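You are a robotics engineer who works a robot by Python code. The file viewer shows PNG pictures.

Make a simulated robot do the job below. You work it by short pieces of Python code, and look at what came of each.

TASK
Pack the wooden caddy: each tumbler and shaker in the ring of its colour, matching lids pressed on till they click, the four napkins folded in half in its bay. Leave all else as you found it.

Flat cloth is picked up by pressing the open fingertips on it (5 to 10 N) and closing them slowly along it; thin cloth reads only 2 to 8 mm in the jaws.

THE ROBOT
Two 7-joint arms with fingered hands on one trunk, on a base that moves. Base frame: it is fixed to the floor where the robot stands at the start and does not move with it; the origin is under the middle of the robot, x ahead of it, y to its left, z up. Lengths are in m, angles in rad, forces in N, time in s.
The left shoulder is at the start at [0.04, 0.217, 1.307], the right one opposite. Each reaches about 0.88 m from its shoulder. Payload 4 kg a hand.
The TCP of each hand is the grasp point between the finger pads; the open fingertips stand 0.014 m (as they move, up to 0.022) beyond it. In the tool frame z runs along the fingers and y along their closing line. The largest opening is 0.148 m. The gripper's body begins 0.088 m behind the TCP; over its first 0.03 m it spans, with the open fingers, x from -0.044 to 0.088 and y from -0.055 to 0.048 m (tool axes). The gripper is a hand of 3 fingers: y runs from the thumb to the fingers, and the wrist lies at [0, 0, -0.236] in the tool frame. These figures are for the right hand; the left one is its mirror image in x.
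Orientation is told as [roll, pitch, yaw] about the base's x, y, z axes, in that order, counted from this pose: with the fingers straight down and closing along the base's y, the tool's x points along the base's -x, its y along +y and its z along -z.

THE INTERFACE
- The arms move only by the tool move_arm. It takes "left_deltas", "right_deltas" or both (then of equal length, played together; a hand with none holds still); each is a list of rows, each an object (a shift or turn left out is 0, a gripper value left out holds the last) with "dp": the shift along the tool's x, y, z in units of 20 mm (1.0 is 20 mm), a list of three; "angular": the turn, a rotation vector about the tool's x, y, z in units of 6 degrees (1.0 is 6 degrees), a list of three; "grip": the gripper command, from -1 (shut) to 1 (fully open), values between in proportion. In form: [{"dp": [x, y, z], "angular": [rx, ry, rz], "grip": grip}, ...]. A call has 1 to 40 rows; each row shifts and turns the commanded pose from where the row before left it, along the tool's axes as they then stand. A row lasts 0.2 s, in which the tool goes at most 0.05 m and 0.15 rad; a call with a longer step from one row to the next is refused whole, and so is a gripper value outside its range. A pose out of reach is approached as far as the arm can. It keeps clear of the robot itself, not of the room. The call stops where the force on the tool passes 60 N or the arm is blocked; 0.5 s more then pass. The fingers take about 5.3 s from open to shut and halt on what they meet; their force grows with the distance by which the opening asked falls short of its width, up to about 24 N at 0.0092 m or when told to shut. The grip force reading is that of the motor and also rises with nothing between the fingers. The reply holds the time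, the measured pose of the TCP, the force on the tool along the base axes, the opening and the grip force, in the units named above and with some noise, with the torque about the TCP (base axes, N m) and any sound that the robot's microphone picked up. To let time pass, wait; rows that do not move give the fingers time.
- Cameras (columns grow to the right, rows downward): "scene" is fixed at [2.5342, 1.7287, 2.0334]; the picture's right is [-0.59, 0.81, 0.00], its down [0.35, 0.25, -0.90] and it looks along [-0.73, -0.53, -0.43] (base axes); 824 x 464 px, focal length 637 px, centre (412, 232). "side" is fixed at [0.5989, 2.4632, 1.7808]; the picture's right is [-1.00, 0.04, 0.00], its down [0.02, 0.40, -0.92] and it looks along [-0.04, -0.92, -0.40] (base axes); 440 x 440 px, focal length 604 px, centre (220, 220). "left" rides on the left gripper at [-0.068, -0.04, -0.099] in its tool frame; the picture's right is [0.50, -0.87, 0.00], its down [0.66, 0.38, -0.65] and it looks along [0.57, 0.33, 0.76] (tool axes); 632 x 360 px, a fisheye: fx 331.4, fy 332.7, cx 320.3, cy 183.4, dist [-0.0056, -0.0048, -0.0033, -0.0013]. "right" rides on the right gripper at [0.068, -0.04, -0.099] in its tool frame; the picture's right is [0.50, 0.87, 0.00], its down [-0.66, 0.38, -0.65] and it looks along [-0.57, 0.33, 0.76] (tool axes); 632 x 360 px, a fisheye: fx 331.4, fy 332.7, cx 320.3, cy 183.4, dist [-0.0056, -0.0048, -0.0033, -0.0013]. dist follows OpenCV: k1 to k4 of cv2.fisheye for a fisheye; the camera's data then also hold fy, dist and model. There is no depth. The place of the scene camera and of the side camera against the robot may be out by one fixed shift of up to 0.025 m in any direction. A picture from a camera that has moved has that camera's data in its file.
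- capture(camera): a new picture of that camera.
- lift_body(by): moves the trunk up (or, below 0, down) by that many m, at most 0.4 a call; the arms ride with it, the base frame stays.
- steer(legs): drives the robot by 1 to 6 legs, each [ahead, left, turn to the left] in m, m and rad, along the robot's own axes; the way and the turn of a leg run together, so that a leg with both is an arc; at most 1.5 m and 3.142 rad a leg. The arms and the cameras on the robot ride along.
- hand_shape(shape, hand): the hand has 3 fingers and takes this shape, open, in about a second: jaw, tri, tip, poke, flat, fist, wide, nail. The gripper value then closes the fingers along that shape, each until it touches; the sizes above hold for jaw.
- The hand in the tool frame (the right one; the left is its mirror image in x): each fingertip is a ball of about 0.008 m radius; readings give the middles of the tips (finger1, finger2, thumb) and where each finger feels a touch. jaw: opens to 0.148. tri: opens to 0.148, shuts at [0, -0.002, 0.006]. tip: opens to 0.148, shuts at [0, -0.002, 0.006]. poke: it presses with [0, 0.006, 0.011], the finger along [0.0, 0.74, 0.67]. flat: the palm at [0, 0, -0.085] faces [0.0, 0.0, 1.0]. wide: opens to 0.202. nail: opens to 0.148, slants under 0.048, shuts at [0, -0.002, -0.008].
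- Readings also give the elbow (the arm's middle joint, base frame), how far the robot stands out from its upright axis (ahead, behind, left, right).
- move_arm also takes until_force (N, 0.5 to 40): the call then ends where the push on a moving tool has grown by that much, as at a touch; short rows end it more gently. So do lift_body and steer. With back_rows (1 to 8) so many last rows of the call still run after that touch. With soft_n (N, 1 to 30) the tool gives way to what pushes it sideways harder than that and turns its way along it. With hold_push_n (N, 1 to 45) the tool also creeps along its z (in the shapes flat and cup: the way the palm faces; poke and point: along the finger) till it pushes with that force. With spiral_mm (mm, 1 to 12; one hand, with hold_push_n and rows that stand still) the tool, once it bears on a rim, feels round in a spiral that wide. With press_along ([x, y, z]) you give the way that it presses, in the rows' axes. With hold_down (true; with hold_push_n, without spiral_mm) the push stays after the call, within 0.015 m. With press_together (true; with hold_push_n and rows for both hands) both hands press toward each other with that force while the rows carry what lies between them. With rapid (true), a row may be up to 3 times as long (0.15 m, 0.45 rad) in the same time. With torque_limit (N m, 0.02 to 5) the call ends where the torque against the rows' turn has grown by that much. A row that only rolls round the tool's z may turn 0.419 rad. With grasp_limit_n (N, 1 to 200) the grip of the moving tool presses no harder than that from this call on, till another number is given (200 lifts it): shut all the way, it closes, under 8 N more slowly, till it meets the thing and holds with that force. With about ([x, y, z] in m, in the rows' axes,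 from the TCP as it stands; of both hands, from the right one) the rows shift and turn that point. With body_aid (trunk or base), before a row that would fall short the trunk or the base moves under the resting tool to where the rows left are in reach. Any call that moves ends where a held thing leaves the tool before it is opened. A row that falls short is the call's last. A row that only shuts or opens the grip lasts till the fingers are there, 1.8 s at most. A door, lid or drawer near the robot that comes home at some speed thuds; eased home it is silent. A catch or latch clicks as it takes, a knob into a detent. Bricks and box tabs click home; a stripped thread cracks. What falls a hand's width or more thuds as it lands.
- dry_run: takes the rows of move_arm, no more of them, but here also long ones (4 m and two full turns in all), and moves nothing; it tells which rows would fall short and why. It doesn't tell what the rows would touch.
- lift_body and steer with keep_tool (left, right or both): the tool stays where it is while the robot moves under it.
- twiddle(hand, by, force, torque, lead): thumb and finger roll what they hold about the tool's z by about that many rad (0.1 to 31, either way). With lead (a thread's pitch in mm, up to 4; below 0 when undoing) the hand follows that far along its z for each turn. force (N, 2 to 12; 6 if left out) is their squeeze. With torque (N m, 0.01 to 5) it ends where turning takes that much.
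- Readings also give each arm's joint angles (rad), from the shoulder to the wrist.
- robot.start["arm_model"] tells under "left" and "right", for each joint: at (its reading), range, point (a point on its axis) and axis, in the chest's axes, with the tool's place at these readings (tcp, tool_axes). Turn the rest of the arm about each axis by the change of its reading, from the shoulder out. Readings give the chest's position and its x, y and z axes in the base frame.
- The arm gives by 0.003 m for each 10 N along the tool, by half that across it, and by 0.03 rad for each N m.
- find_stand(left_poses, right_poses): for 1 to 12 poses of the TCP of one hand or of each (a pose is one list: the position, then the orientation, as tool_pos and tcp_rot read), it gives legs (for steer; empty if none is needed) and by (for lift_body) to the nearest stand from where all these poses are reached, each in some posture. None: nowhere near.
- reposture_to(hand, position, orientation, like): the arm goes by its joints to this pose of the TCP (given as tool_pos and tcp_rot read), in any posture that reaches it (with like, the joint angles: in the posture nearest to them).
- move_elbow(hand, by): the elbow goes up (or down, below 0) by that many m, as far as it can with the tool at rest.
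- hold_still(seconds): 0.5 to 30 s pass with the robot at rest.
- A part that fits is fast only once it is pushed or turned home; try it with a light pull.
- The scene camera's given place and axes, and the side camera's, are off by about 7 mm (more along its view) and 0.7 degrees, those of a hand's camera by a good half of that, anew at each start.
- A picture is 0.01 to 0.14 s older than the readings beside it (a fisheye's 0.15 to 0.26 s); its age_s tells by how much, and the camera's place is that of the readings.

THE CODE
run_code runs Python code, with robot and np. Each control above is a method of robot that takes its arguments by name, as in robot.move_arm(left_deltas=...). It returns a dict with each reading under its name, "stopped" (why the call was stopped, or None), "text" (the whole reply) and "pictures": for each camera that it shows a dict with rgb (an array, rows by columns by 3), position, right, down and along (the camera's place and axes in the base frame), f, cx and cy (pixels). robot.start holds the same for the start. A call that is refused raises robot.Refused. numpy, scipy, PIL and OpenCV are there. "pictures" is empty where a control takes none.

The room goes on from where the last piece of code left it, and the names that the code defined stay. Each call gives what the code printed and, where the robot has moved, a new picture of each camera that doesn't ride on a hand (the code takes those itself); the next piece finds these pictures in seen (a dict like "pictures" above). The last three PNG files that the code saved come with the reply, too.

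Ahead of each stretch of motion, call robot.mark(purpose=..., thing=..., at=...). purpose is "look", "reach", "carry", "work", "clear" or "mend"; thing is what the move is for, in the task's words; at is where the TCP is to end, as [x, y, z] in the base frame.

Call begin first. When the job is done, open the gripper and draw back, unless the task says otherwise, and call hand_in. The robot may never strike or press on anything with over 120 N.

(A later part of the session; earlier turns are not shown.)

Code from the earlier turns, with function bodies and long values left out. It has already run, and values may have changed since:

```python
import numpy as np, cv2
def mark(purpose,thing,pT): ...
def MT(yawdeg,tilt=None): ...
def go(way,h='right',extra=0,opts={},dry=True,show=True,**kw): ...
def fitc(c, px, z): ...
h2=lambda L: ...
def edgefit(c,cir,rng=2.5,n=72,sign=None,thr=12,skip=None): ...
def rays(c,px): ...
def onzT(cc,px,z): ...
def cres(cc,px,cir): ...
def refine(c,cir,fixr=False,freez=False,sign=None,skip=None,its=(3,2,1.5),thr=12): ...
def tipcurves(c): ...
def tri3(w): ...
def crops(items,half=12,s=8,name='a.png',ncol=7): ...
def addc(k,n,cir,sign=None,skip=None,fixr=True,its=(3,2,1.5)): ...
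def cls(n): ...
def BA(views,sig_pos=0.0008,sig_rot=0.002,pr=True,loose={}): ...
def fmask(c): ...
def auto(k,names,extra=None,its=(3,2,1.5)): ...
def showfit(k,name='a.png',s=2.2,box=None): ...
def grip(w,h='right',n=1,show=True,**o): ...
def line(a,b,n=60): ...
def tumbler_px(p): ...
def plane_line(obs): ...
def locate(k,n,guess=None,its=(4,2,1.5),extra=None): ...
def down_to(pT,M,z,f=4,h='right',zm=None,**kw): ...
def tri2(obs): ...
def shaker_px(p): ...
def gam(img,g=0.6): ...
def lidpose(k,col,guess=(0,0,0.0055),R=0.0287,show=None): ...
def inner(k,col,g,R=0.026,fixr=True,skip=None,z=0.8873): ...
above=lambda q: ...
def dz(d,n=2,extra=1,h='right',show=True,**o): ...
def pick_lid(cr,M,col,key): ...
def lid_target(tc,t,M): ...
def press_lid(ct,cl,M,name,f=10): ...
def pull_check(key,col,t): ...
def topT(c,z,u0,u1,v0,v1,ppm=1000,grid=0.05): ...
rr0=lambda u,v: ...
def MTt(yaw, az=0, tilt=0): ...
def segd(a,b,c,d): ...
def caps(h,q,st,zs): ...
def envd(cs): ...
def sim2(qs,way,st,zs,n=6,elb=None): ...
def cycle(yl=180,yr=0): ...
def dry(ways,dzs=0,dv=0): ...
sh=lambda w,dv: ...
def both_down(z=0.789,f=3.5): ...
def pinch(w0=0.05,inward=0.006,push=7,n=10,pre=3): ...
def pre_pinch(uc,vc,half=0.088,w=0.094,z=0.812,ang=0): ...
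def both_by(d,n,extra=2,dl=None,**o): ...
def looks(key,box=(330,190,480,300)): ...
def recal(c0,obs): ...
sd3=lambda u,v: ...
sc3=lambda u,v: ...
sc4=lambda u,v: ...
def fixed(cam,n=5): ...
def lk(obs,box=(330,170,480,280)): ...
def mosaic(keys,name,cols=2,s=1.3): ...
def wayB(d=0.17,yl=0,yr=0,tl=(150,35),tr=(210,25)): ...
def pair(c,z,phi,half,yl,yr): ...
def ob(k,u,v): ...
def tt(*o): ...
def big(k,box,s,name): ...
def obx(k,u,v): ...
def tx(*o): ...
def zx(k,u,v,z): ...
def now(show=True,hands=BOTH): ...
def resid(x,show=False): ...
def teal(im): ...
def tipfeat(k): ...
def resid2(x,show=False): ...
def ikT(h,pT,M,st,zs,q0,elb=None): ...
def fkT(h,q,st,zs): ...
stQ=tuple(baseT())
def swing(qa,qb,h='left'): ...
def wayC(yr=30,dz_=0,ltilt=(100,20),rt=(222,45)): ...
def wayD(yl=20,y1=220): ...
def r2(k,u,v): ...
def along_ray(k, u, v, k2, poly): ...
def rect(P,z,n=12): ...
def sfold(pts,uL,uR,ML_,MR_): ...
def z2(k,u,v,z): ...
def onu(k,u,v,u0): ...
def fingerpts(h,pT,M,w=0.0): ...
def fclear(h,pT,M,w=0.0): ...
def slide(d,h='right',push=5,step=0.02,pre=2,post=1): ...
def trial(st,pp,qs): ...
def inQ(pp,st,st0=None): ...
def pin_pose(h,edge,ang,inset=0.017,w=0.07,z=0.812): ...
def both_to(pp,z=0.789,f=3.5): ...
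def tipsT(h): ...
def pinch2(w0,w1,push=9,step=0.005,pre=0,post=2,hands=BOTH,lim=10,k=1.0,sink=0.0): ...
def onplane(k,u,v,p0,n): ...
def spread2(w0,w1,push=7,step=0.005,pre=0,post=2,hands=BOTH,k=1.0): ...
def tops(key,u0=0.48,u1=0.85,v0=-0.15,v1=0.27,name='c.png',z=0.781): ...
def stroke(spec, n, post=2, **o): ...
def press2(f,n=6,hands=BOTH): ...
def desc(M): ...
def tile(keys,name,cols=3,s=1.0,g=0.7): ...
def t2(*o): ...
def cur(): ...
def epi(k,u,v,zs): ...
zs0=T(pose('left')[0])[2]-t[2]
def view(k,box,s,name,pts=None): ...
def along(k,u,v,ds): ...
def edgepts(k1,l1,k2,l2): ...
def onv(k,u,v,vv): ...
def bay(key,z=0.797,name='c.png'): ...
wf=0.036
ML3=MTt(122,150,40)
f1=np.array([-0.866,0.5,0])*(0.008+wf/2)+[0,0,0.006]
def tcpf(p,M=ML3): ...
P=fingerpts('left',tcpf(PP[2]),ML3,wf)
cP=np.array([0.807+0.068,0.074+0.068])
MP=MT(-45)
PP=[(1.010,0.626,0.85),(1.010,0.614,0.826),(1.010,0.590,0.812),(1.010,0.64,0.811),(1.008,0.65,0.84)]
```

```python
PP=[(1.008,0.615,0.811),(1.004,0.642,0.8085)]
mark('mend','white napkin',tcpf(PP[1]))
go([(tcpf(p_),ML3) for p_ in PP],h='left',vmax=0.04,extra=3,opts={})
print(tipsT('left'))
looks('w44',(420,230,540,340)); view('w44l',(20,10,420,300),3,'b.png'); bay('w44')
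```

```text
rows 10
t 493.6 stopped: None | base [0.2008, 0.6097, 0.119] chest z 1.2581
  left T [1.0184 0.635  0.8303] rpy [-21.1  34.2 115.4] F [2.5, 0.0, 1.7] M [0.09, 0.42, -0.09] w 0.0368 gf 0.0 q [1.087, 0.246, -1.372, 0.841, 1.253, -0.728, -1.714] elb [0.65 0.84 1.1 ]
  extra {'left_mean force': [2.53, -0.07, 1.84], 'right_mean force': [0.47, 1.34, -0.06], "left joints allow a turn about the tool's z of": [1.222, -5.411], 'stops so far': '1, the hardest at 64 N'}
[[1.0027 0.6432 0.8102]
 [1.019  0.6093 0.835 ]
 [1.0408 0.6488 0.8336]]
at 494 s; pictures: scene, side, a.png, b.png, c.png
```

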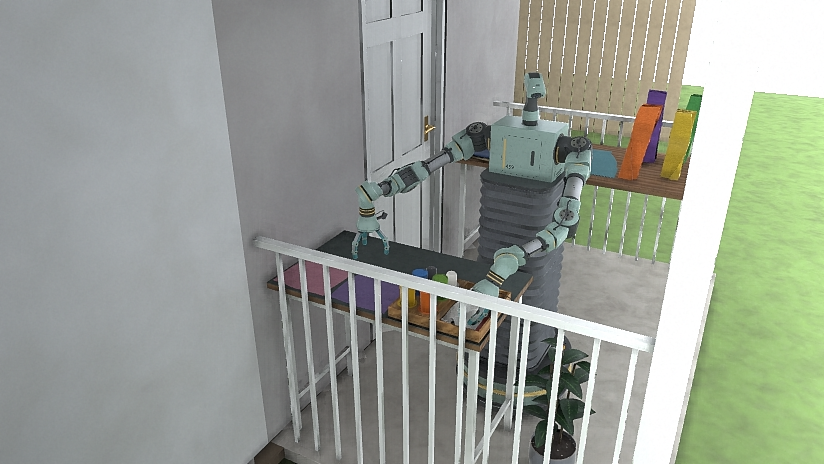

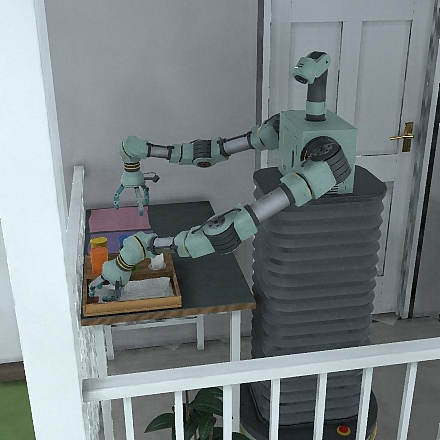

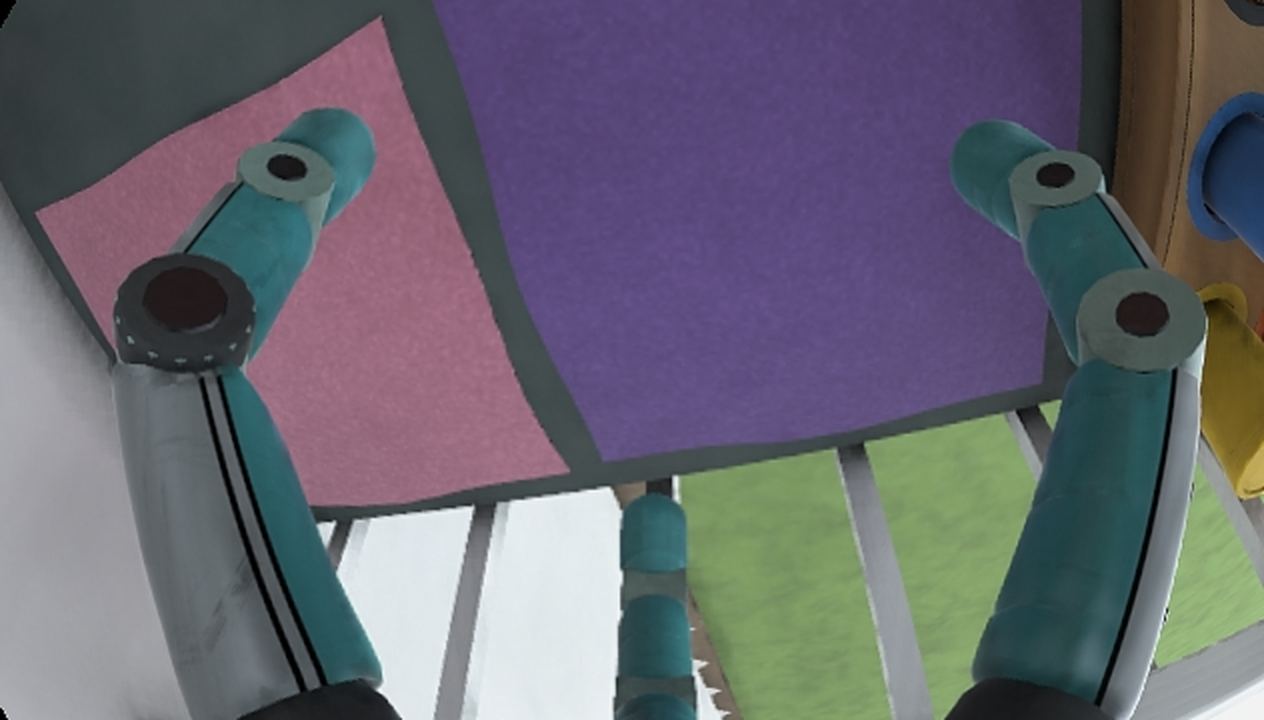

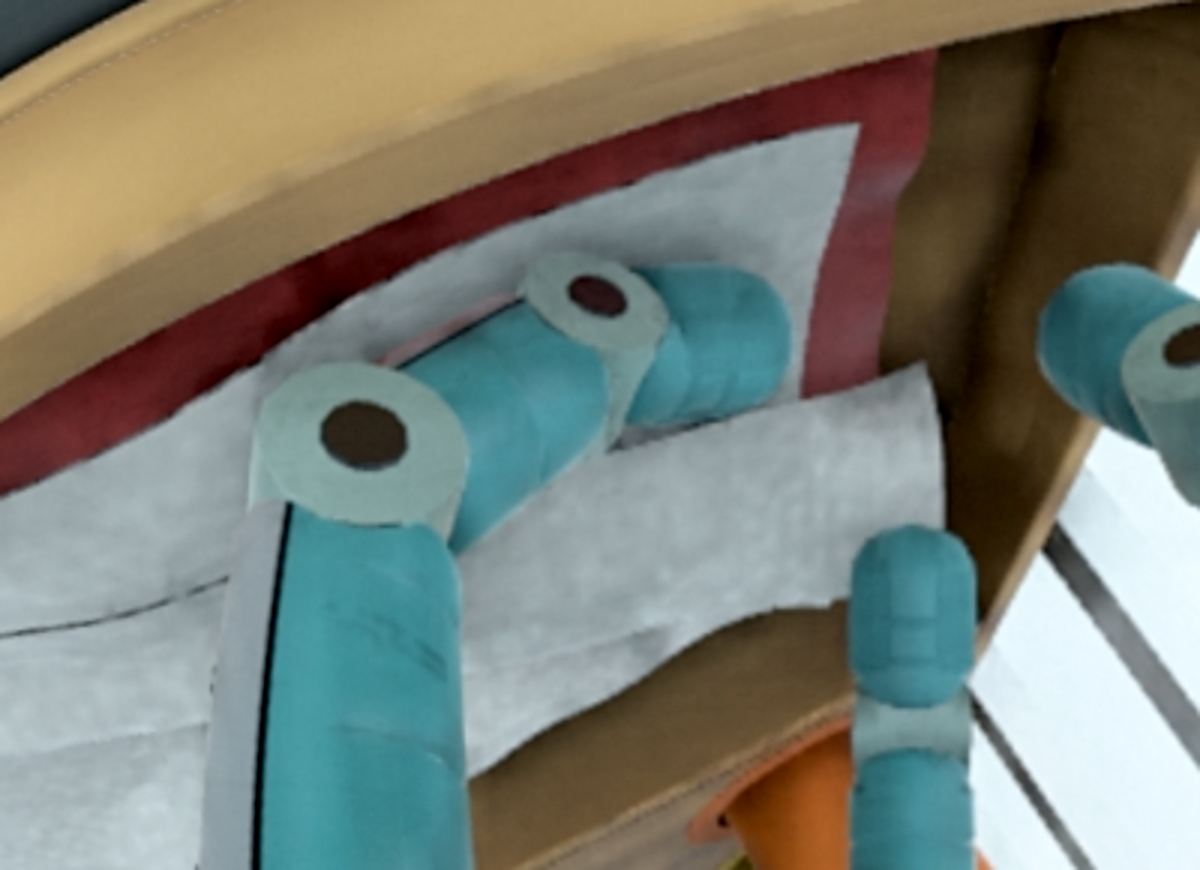

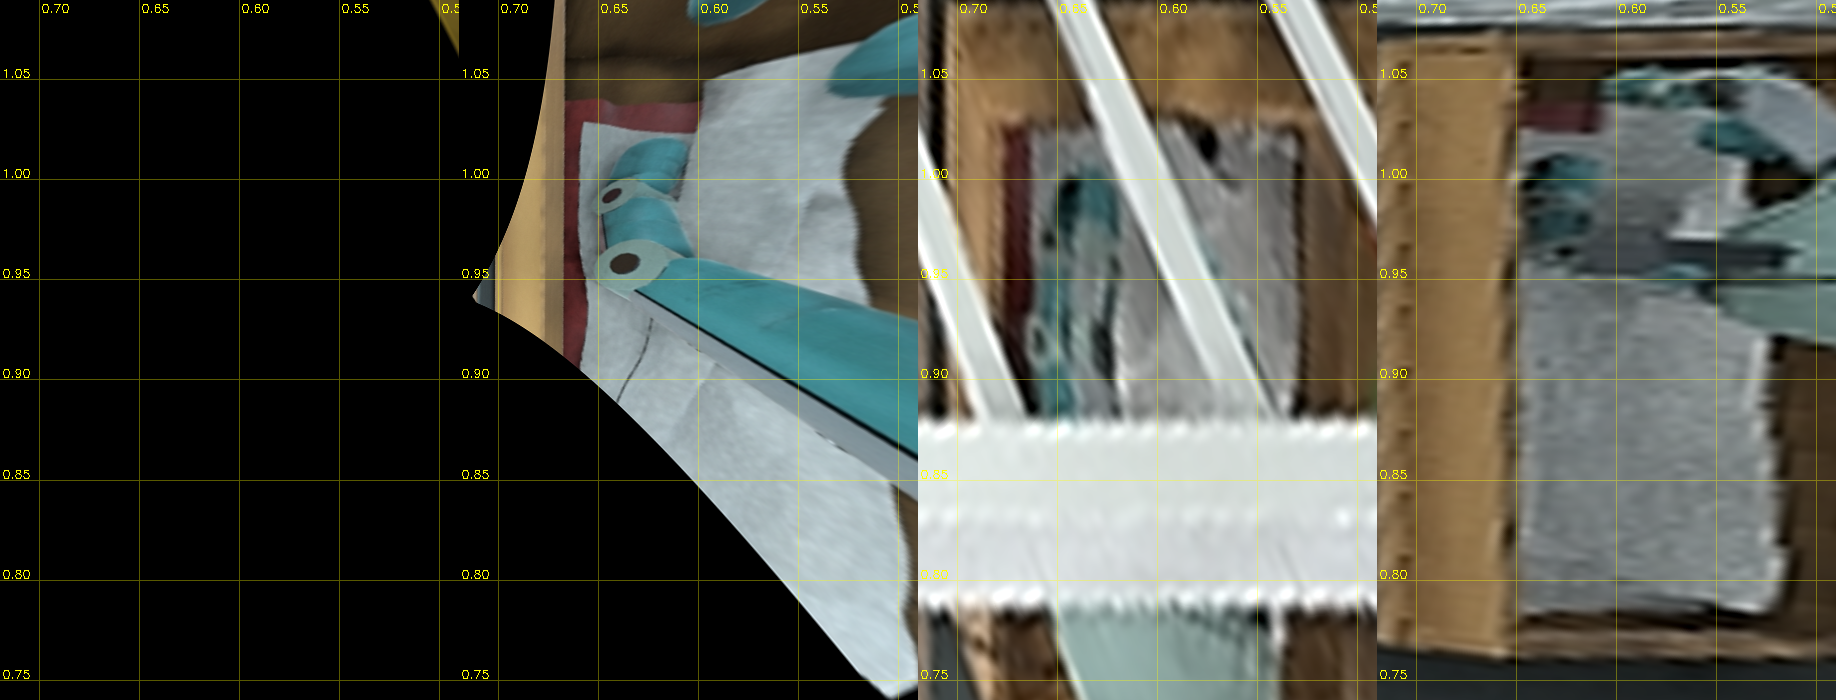

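```python
wf=0.016; ML4=MTt(108,138,42)
f1=np.array([-0.866,0.5,0])*(0.008+wf/2)+[0,0,0.006]
def tcpf(p,M): return np.array(p)-M@f1
for p_ in [(1.01,0.552,0.85),(1.01,0.55,0.813),(1.01,0.6,0.811),(1.005,0.64,0.811)]: print(np.round(tcpf(p_,ML4),3),fclear('left',tcpf(p_,ML4),ML4,wf),np.round(fingerpts('left',tcpf(p_,ML4),ML4,wf)[[0,4,15,30]],3).tolist())
mark('mend','white napkin',tcpf((1.01,0.55,0.813),ML4))
go([((1.016,0.63,0.852),ML3),(tcpf((1.008,0.585,0.862),ML4),ML4,wf)],h='left',vmax=0.08,extra=3)
looks('w45',(420,230,540,340)); view('w45l',(20,0,420,260),3,'b.png'); bay('w45')
```

```text
[1.016 0.547 0.865] [(0.0086, 'cup'), (0.0218, 'rail')] [[1.01, 0.552, 0.85], [0.992, 0.569, 0.849], [1.014, 0.53, 0.866], [1.033, 0.55, 0.866]]
[1.016 0.545 0.828] [(-0.0001, 'deck'), (0.0068, 'cup')] [[1.01, 0.55, 0.813], [0.992, 0.567, 0.812], [1.014, 0.528, 0.829], [1.033, 0.548, 0.829]]
[1.016 0.595 0.826] [(0.0108, 'floor'), (0.0201, 'far')] [[1.01, 0.6, 0.811], [0.992, 0.617, 0.81], [1.014, 0.578, 0.827], [1.033, 0.598, 0.827]]
[1.011 0.635 0.826] [(0.0041, 'outer'), (0.0108, 'floor')] [[1.005, 0.64, 0.811], [0.987, 0.657, 0.81], [1.009, 0.618, 0.827], [1.028, 0.638, 0.827]]
rows 10
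t 495.7 stopped: None | base [0.2008, 0.6097, 0.119] chest z 1.2578
  left T [1.0133 0.5791 0.8771] rpy [-24.2  35.4 100.2] F [2.4, 0.1, 1.3] M [0.1, 0.39, -0.16] w 0.016 gf 0.0 q [1.152, 0.222, -1.375, 0.883, 1.447, -0.759, -1.986] elb [0.66 0.83 1.12]
  extra {'left_mean force': [2.47, 0.14, 1.49], 'right_mean force': [0.5, 1.31, -0.07], "left joints allow a turn about the tool's z of": [0.873, -5.061], 'stops so far': '1, the hardest at 64 N'}
at 496 s; pictures: scene, side, a.png, b.png, c.png
```

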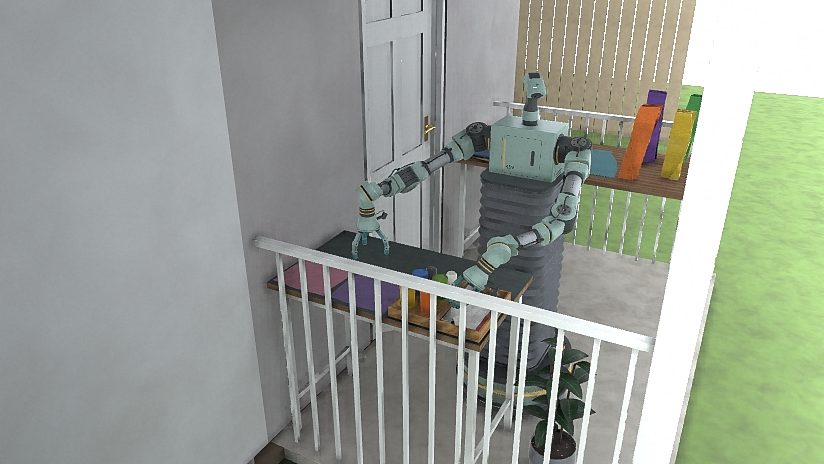

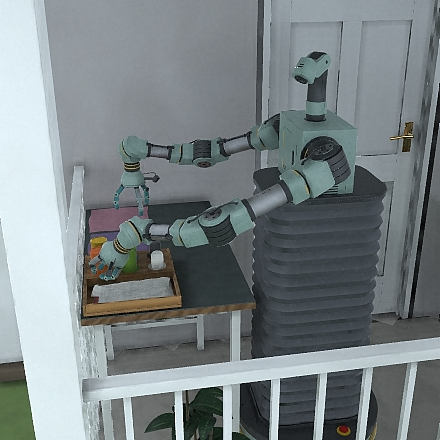

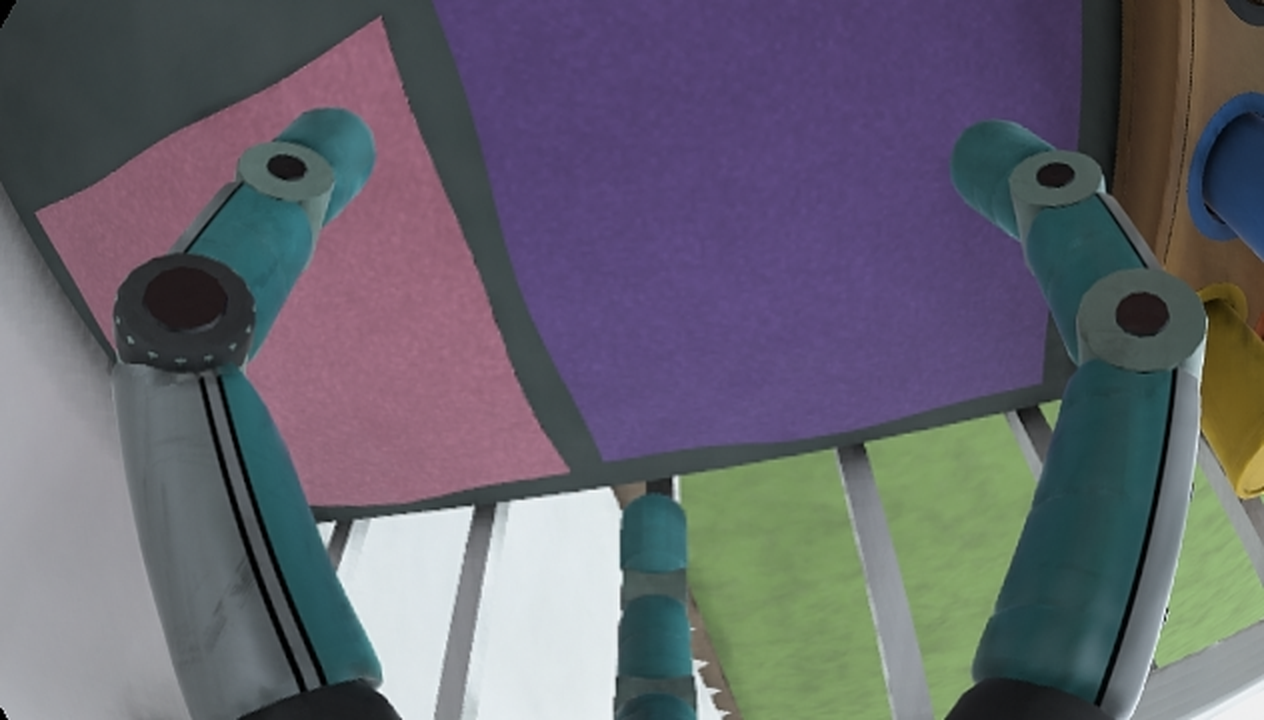

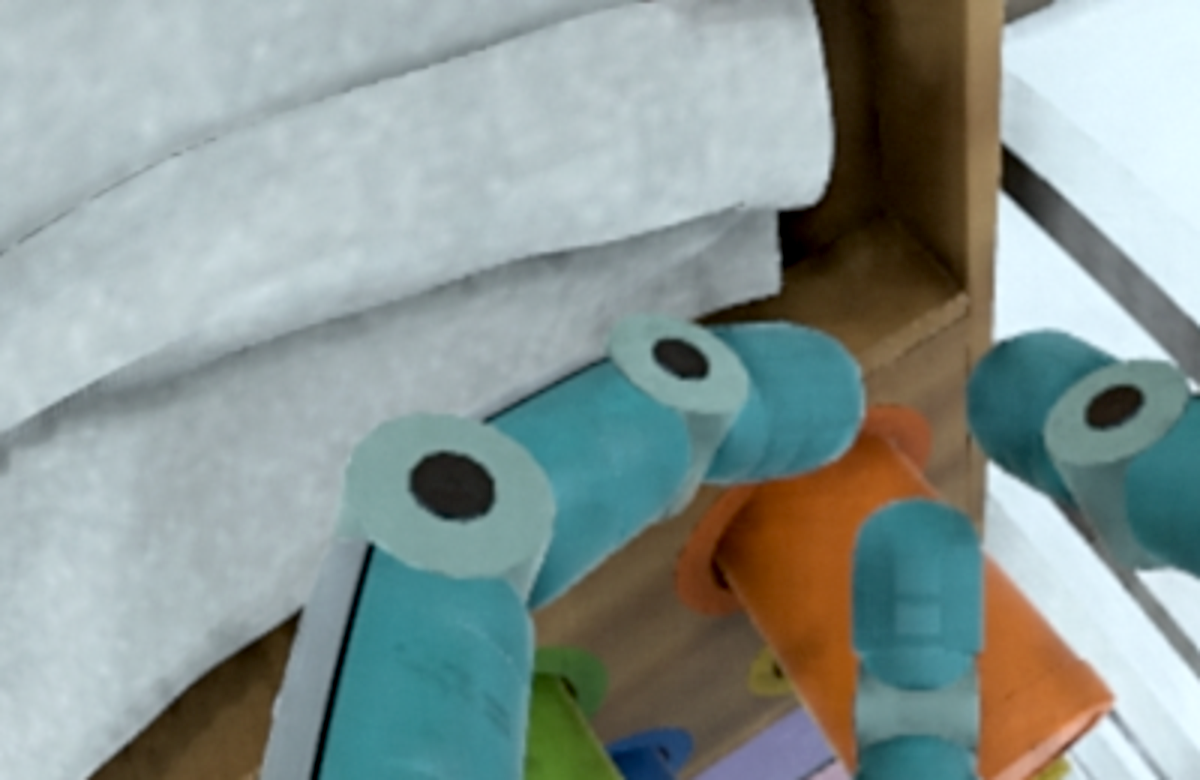

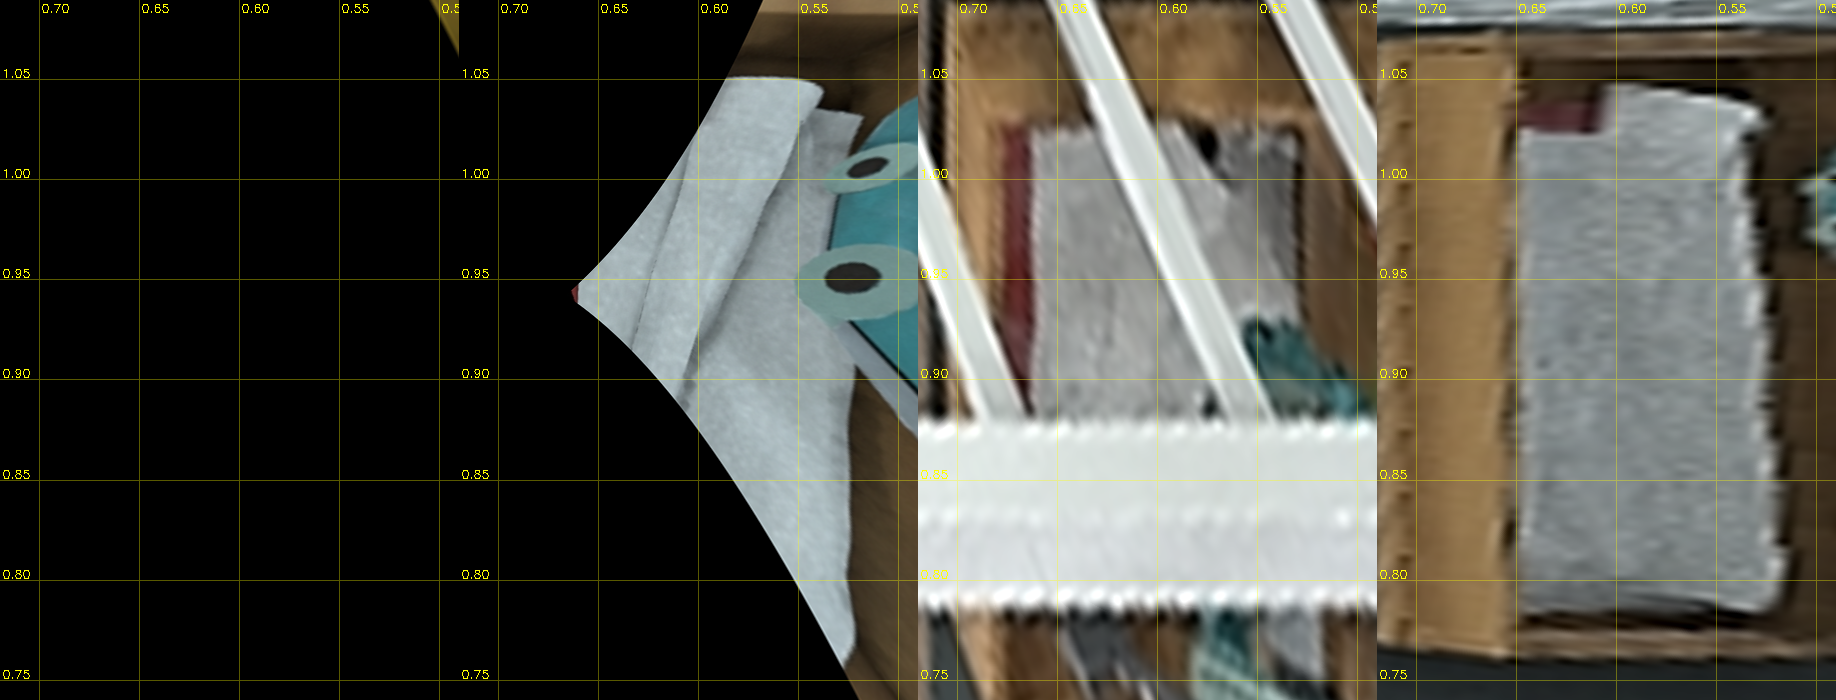

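```python
for p_ in [(0.995,0.562,0.84),(0.995,0.562,0.808),(0.998,0.6,0.808),(1.0,0.635,0.809)]: print(np.round(tcpf(p_,ML3),3),fclear('left',tcpf(p_,ML3),ML3,wf),np.round(fingerpts('left',tcpf(p_,ML3),ML3,wf)[[0,4,15,30]],3).tolist())
assert fclear('left',tcpf((0.995,0.562,0.808),ML3),ML3,wf)[0][0]>0.003
mark('mend','white napkin',tcpf((0.995,0.562,0.808),ML3))
go([(tcpf((0.996,0.562,0.838),ML3),ML3),(tcpf((0.996,0.561,0.808),ML3),ML3)],h='left',vmax=0.05,extra=4)
print(tipsT('left'))
looks('w46',(420,230,540,340)); view('w46l',(20,0,420,260),3,'b.png'); bay('w46')
```

```text
[1.003 0.558 0.855] [(0.0189, 'cup'), (0.0298, 'deck')] [[0.995, 0.562, 0.84], [0.973, 0.574, 0.84], [1.005, 0.541, 0.856], [1.018, 0.566, 0.855]]
[1.003 0.558 0.823] [(0.0068, 'deck'), (0.0085, 'floor')] [[0.995, 0.562, 0.808], [0.973, 0.574, 0.808], [1.005, 0.541, 0.824], [1.018, 0.566, 0.823]]
[1.006 0.596 0.823] [(0.0085, 'floor'), (0.0306, 'far')] [[0.998, 0.6, 0.808], [0.976, 0.612, 0.808], [1.008, 0.579, 0.824], [1.021, 0.604, 0.823]]
[1.008 0.631 0.824] [(0.0095, 'floor'), (0.0192, 'outer')] [[1.0, 0.635, 0.809], [0.978, 0.647, 0.809], [1.01, 0.614, 0.825], [1.023, 0.639, 0.824]]
rows 12
t 498.2 stopped: None | base [0.2008, 0.6097, 0.119] chest z 1.2578
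  left T [1.0041 0.5577 0.8223] rpy [-21.6  34.6 115.4] F [2.5, 0.6, 1.8] M [0.03, 0.46, -0.14] w 0.016 gf 0.1 q [1.086, 0.106, -1.433, 0.801, 1.103, -0.721, -1.504] elb [0.66 0.79 1.09]
  extra {'left_mean force': [2.5, 0.39, 1.89], 'right_mean force': [0.5, 1.29, -0.05], "left joints allow a turn about the tool's z of": [1.571, -5.236], 'stops so far': '1, the hardest at 64 N'}
[[0.9962 0.5611 0.8081]
 [1.0069 0.5406 0.8234]
 [1.0205 0.565  0.8223]]
at 498 s; pictures: scene, side, a.png, b.png, c.png
```

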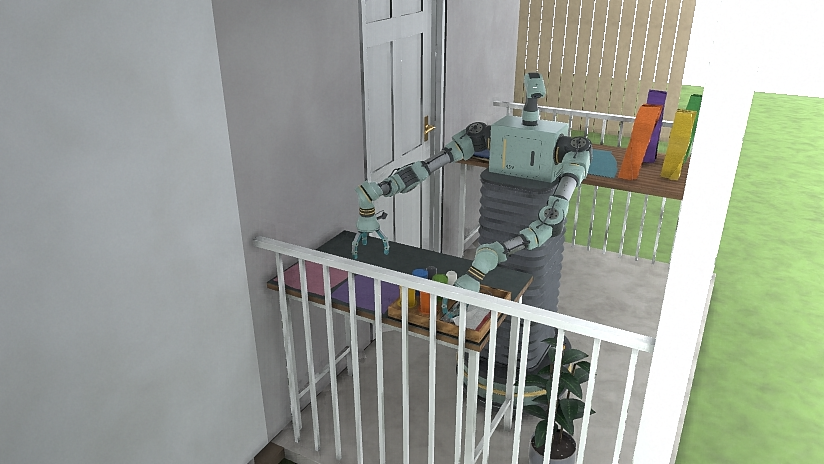

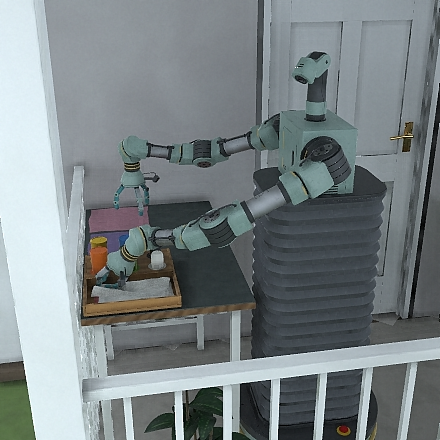

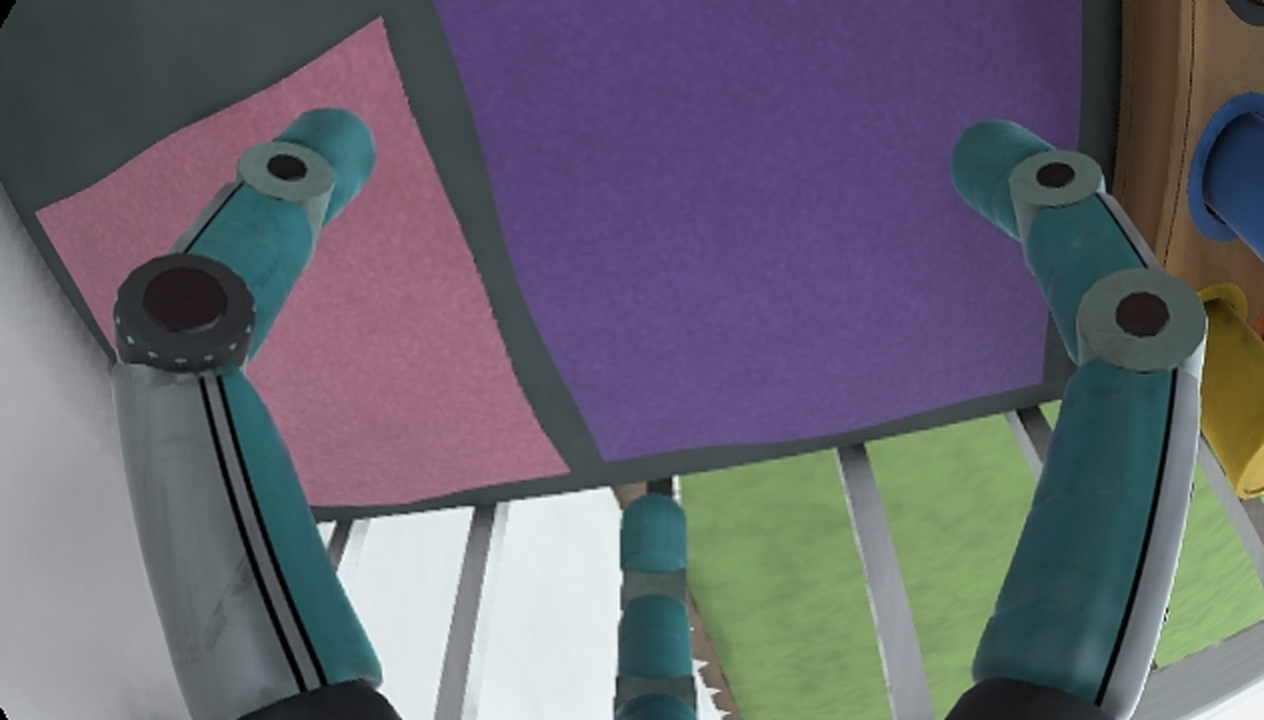

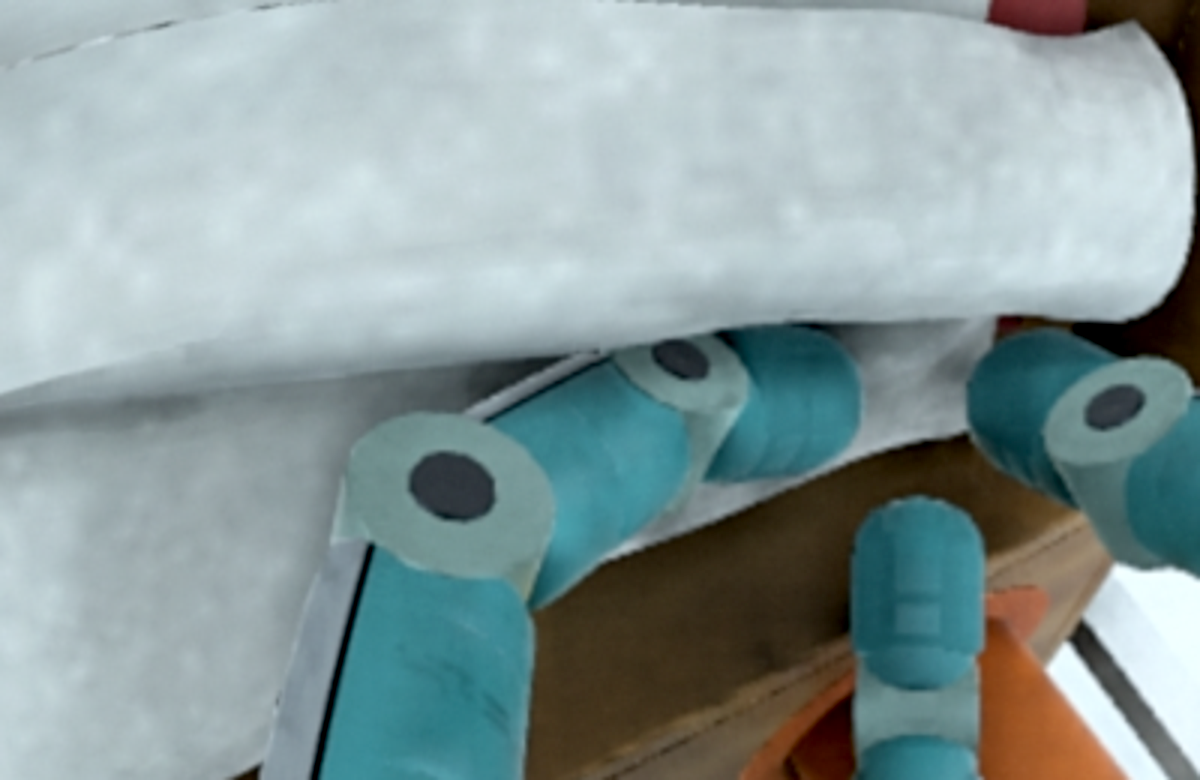

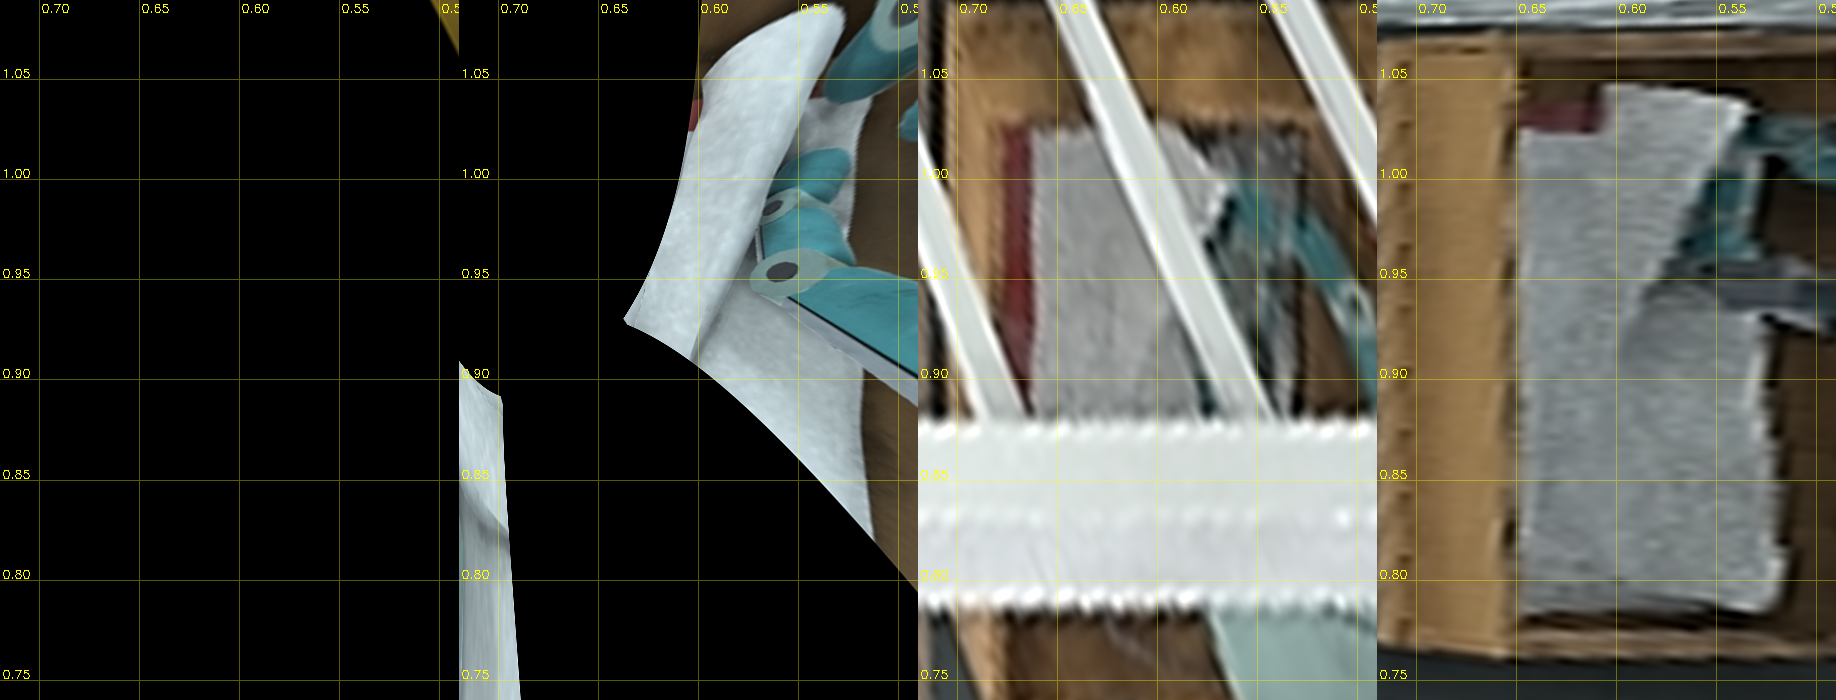

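```python
mark('mend','white napkin',tcpf((1.0,0.576,0.808),ML3))
go([(tcpf((1.0,0.577,0.808),ML3),ML3)],h='left',vmax=0.05,extra=3)
print(tipsT('left'))
looks('w47',(420,230,540,340)); view('w47l',(20,0,460,260),3,'b.png'); bay('w47')
```

```text
rows 6
t 499.5 stopped: None | base [0.2008, 0.6097, 0.119] chest z 1.2578
  left T [1.0074 0.5728 0.8234] rpy [-21.6  34.6 115.3] F [2.5, -0.3, 1.5] M [0.12, 0.42, -0.06] w 0.016 gf 0.1 q [1.087, 0.136, -1.428, 0.813, 1.126, -0.717, -1.538] elb [0.66 0.8  1.09]
  extra {'left_mean force': [2.43, -0.09, 1.75], 'right_mean force': [0.51, 1.25, -0.03], "left joints allow a turn about the tool's z of": [1.571, -5.236], 'stops so far': '1, the hardest at 64 N'}
[[0.9995 0.5762 0.8092]
 [1.0102 0.5557 0.8245]
 [1.0238 0.5801 0.8234]]
at 500 s; pictures: scene, side, a.png, b.png, c.png
```

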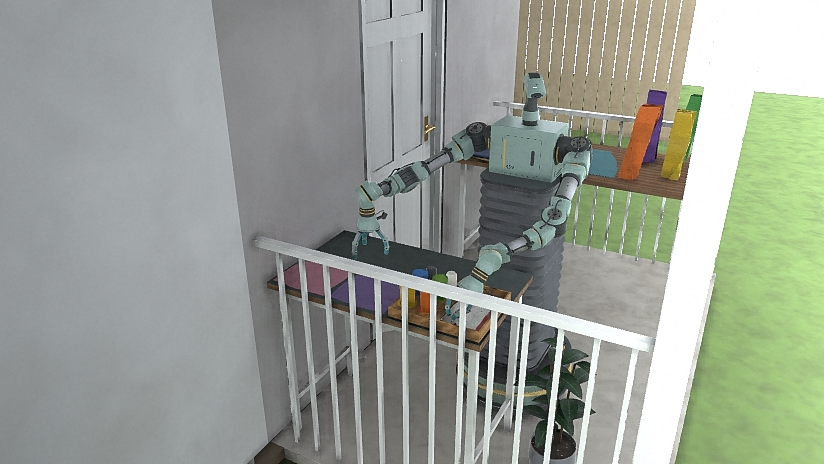

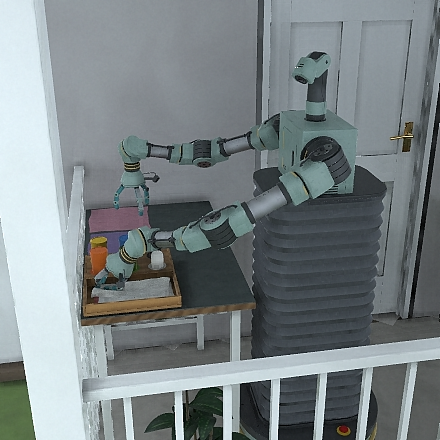

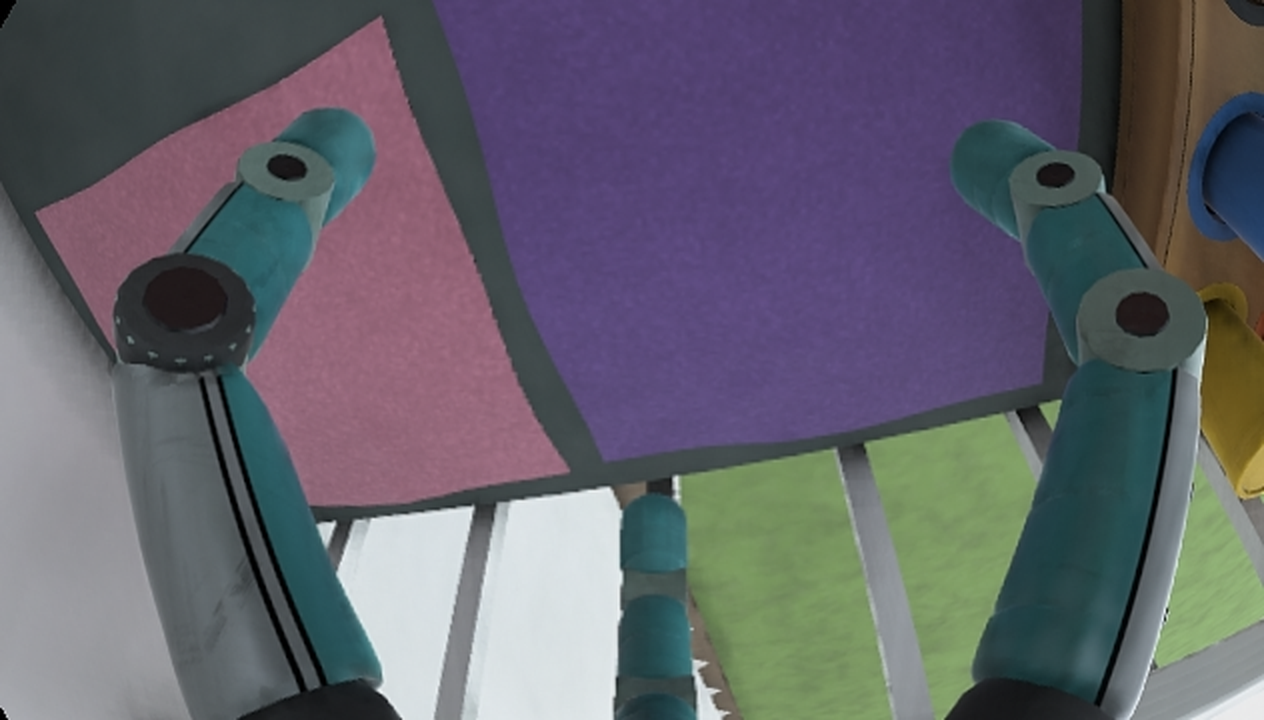

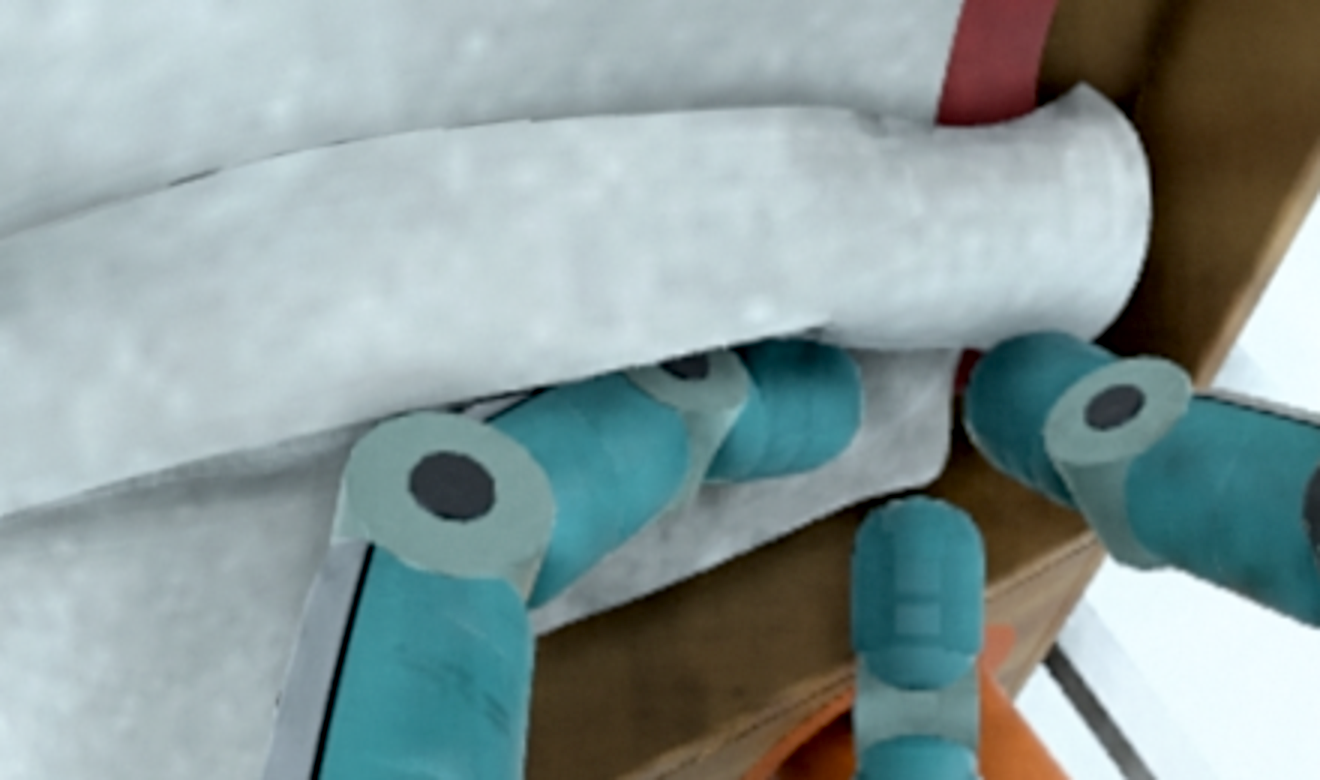

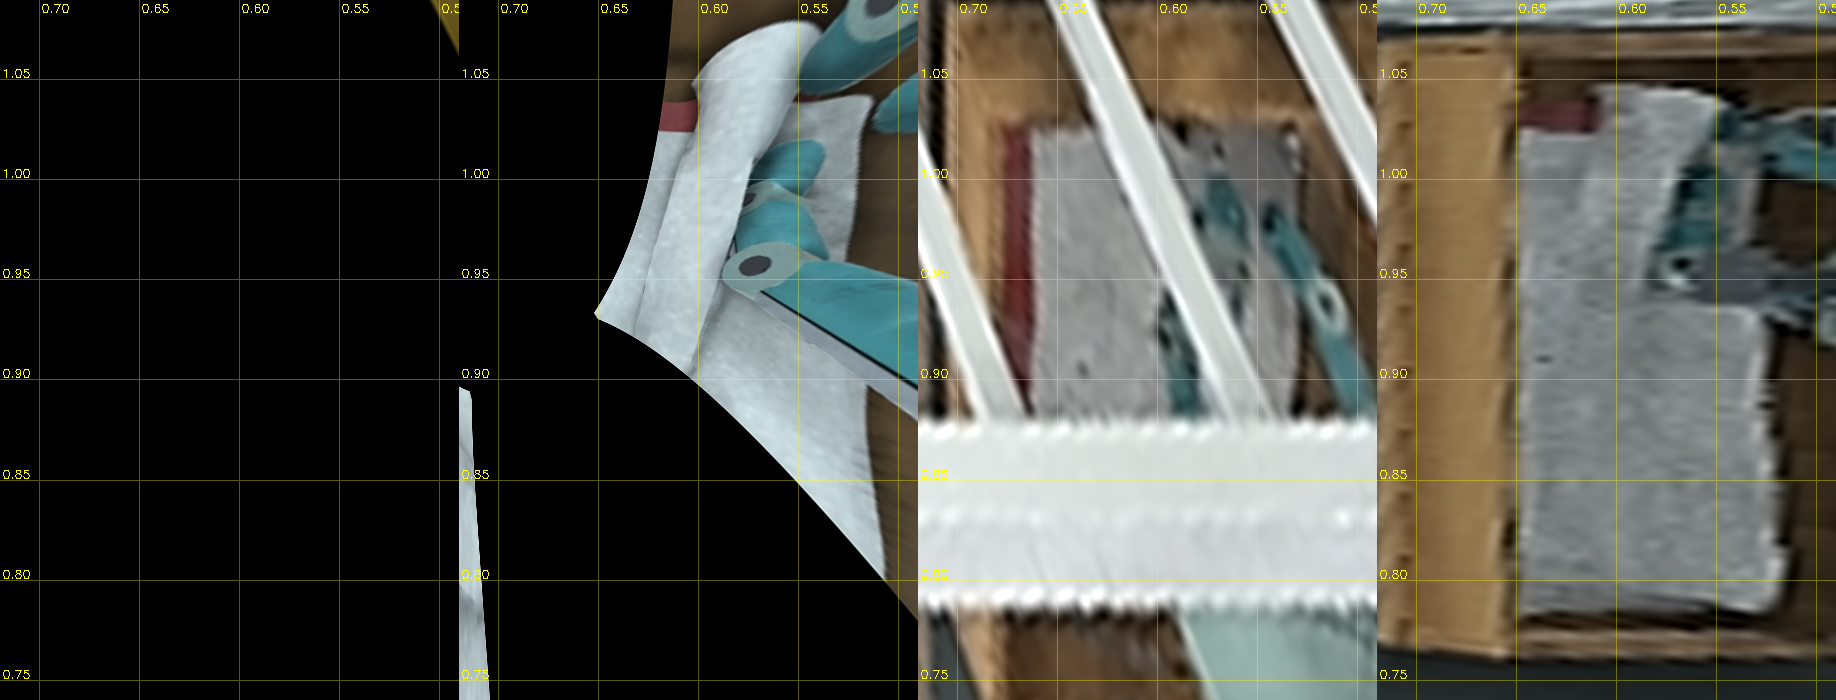

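```python
def f1pt(w): return np.array([-0.866,0.5,0])*(0.008+w/2)+[0,0,0.006]
for (yaw,az,ti,w) in [(122,150,33,0.03),(140,145,35,0.02),(105,155,35,0.036),(122,150,30,0.03)]:
    M_=MTt(yaw,az,ti); print(yaw,az,ti,w)
    for p_ in [(1.003,0.598,0.804),(1.0,0.642,0.804)]:
        t_=np.array(p_)-M_@f1pt(w); print('  ',np.round(t_,3),fclear('left',t_,M_,w),np.round(fingerpts('left',t_,M_,w)[[4,15,30]],3).tolist())
    t_=np.array((1.003,0.598,0.802))-M_@f1pt(w)
    print('  ',dry({'left':[(t_,M_)]})[:200].split('\n')[0])
    sim2(cur(),[('x',{'left':(t_,M_)})],stQ,zs0)
```

```text
122 150 33 0.03
   [1.017 0.591 0.822] [(0.0045, 'floor'), (0.0137, 'far')] [[0.982, 0.609, 0.808], [1.019, 0.567, 0.823], [1.038, 0.602, 0.822]]
   [1.014 0.635 0.822] [(0.0045, 'floor'), (0.0146, 'outer')] [[0.979, 0.653, 0.808], [1.016, 0.611, 0.823], [1.035, 0.646, 0.822]]
   every row is in reach
x arms 0.313 up-up
    left  [ 1.13  0.05 -1.38  0.56  1.39 -0.83 -1.81] err 0.000 mg 0.45(j2) elb [0.67 0.77 1.11] 0.022 fing-rail
140 145 35 0.02
   [1.015 0.599 0.818] [(0.0045, 'floor'), (0.0197, 'far')] [[0.98, 0.605, 0.807], [1.022, 0.581, 0.822], [1.03, 0.611, 0.814]]
   [1.012 0.643 0.818] [(0.0045, 'floor'), (0.0072, 'outer')] [[0.977, 0.649, 0.807], [1.019, 0.625, 0.822], [1.027, 0.655, 0.814]]
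   every row is in reach
x arms 0.313 up-up
    left  [ 1.1   0.1  -1.31  0.59  1.42 -0.8  -1.58] err 0.000 mg 0.50(j2) elb [0.66 0.78 1.1 ] 0.023 fing-rail
105 155 35 0.036
   [1.014 0.583 0.823] [(0.0045, 'floor'), (0.015, 'far')] [[0.985, 0.613, 0.808], [1.01, 0.557, 0.821], [1.039, 0.59, 0.829]]
   [1.011 0.627 0.823] [(0.0045, 'floor'), (0.0096, 'outer')] [[0.982, 0.657, 0.808], [1.007, 0.601, 0.821], [1.036, 0.634, 0.829]]
   every row is in reach
x arms 0.313 up-up
    left  [ 1.14  0.08 -1.48  0.68  1.26 -0.79 -1.9 ] err 0.000 mg 0.48(j2) elb [0.67 0.78 1.11] 0.027 fing-rail
122 150 30 0.03
   [1.018 0.59  0.821] [(0.0045, 'floor'), (0.0121, 'far')] [[0.982, 0.609, 0.809], [1.02, 0.567, 0.822], [1.039, 0.602, 0.821]]
   [1.015 0.634 0.821] [(0.0045, 'floor'), (0.0149, 'far')] [[0.979, 0.653, 0.809], [1.017, 0.611, 0.822], [1.036, 0.646, 0.821]]
   every row is in reach
x arms 0.311 up-up
    left  [ 1.15 -0.03 -1.34  0.37  1.48 -0.87 -1.94] err 0.000 mg 0.34(j4) elb [0.67 0.74 1.12] 0.019 fing-rail
at 500 s; pictures: scene, side
```

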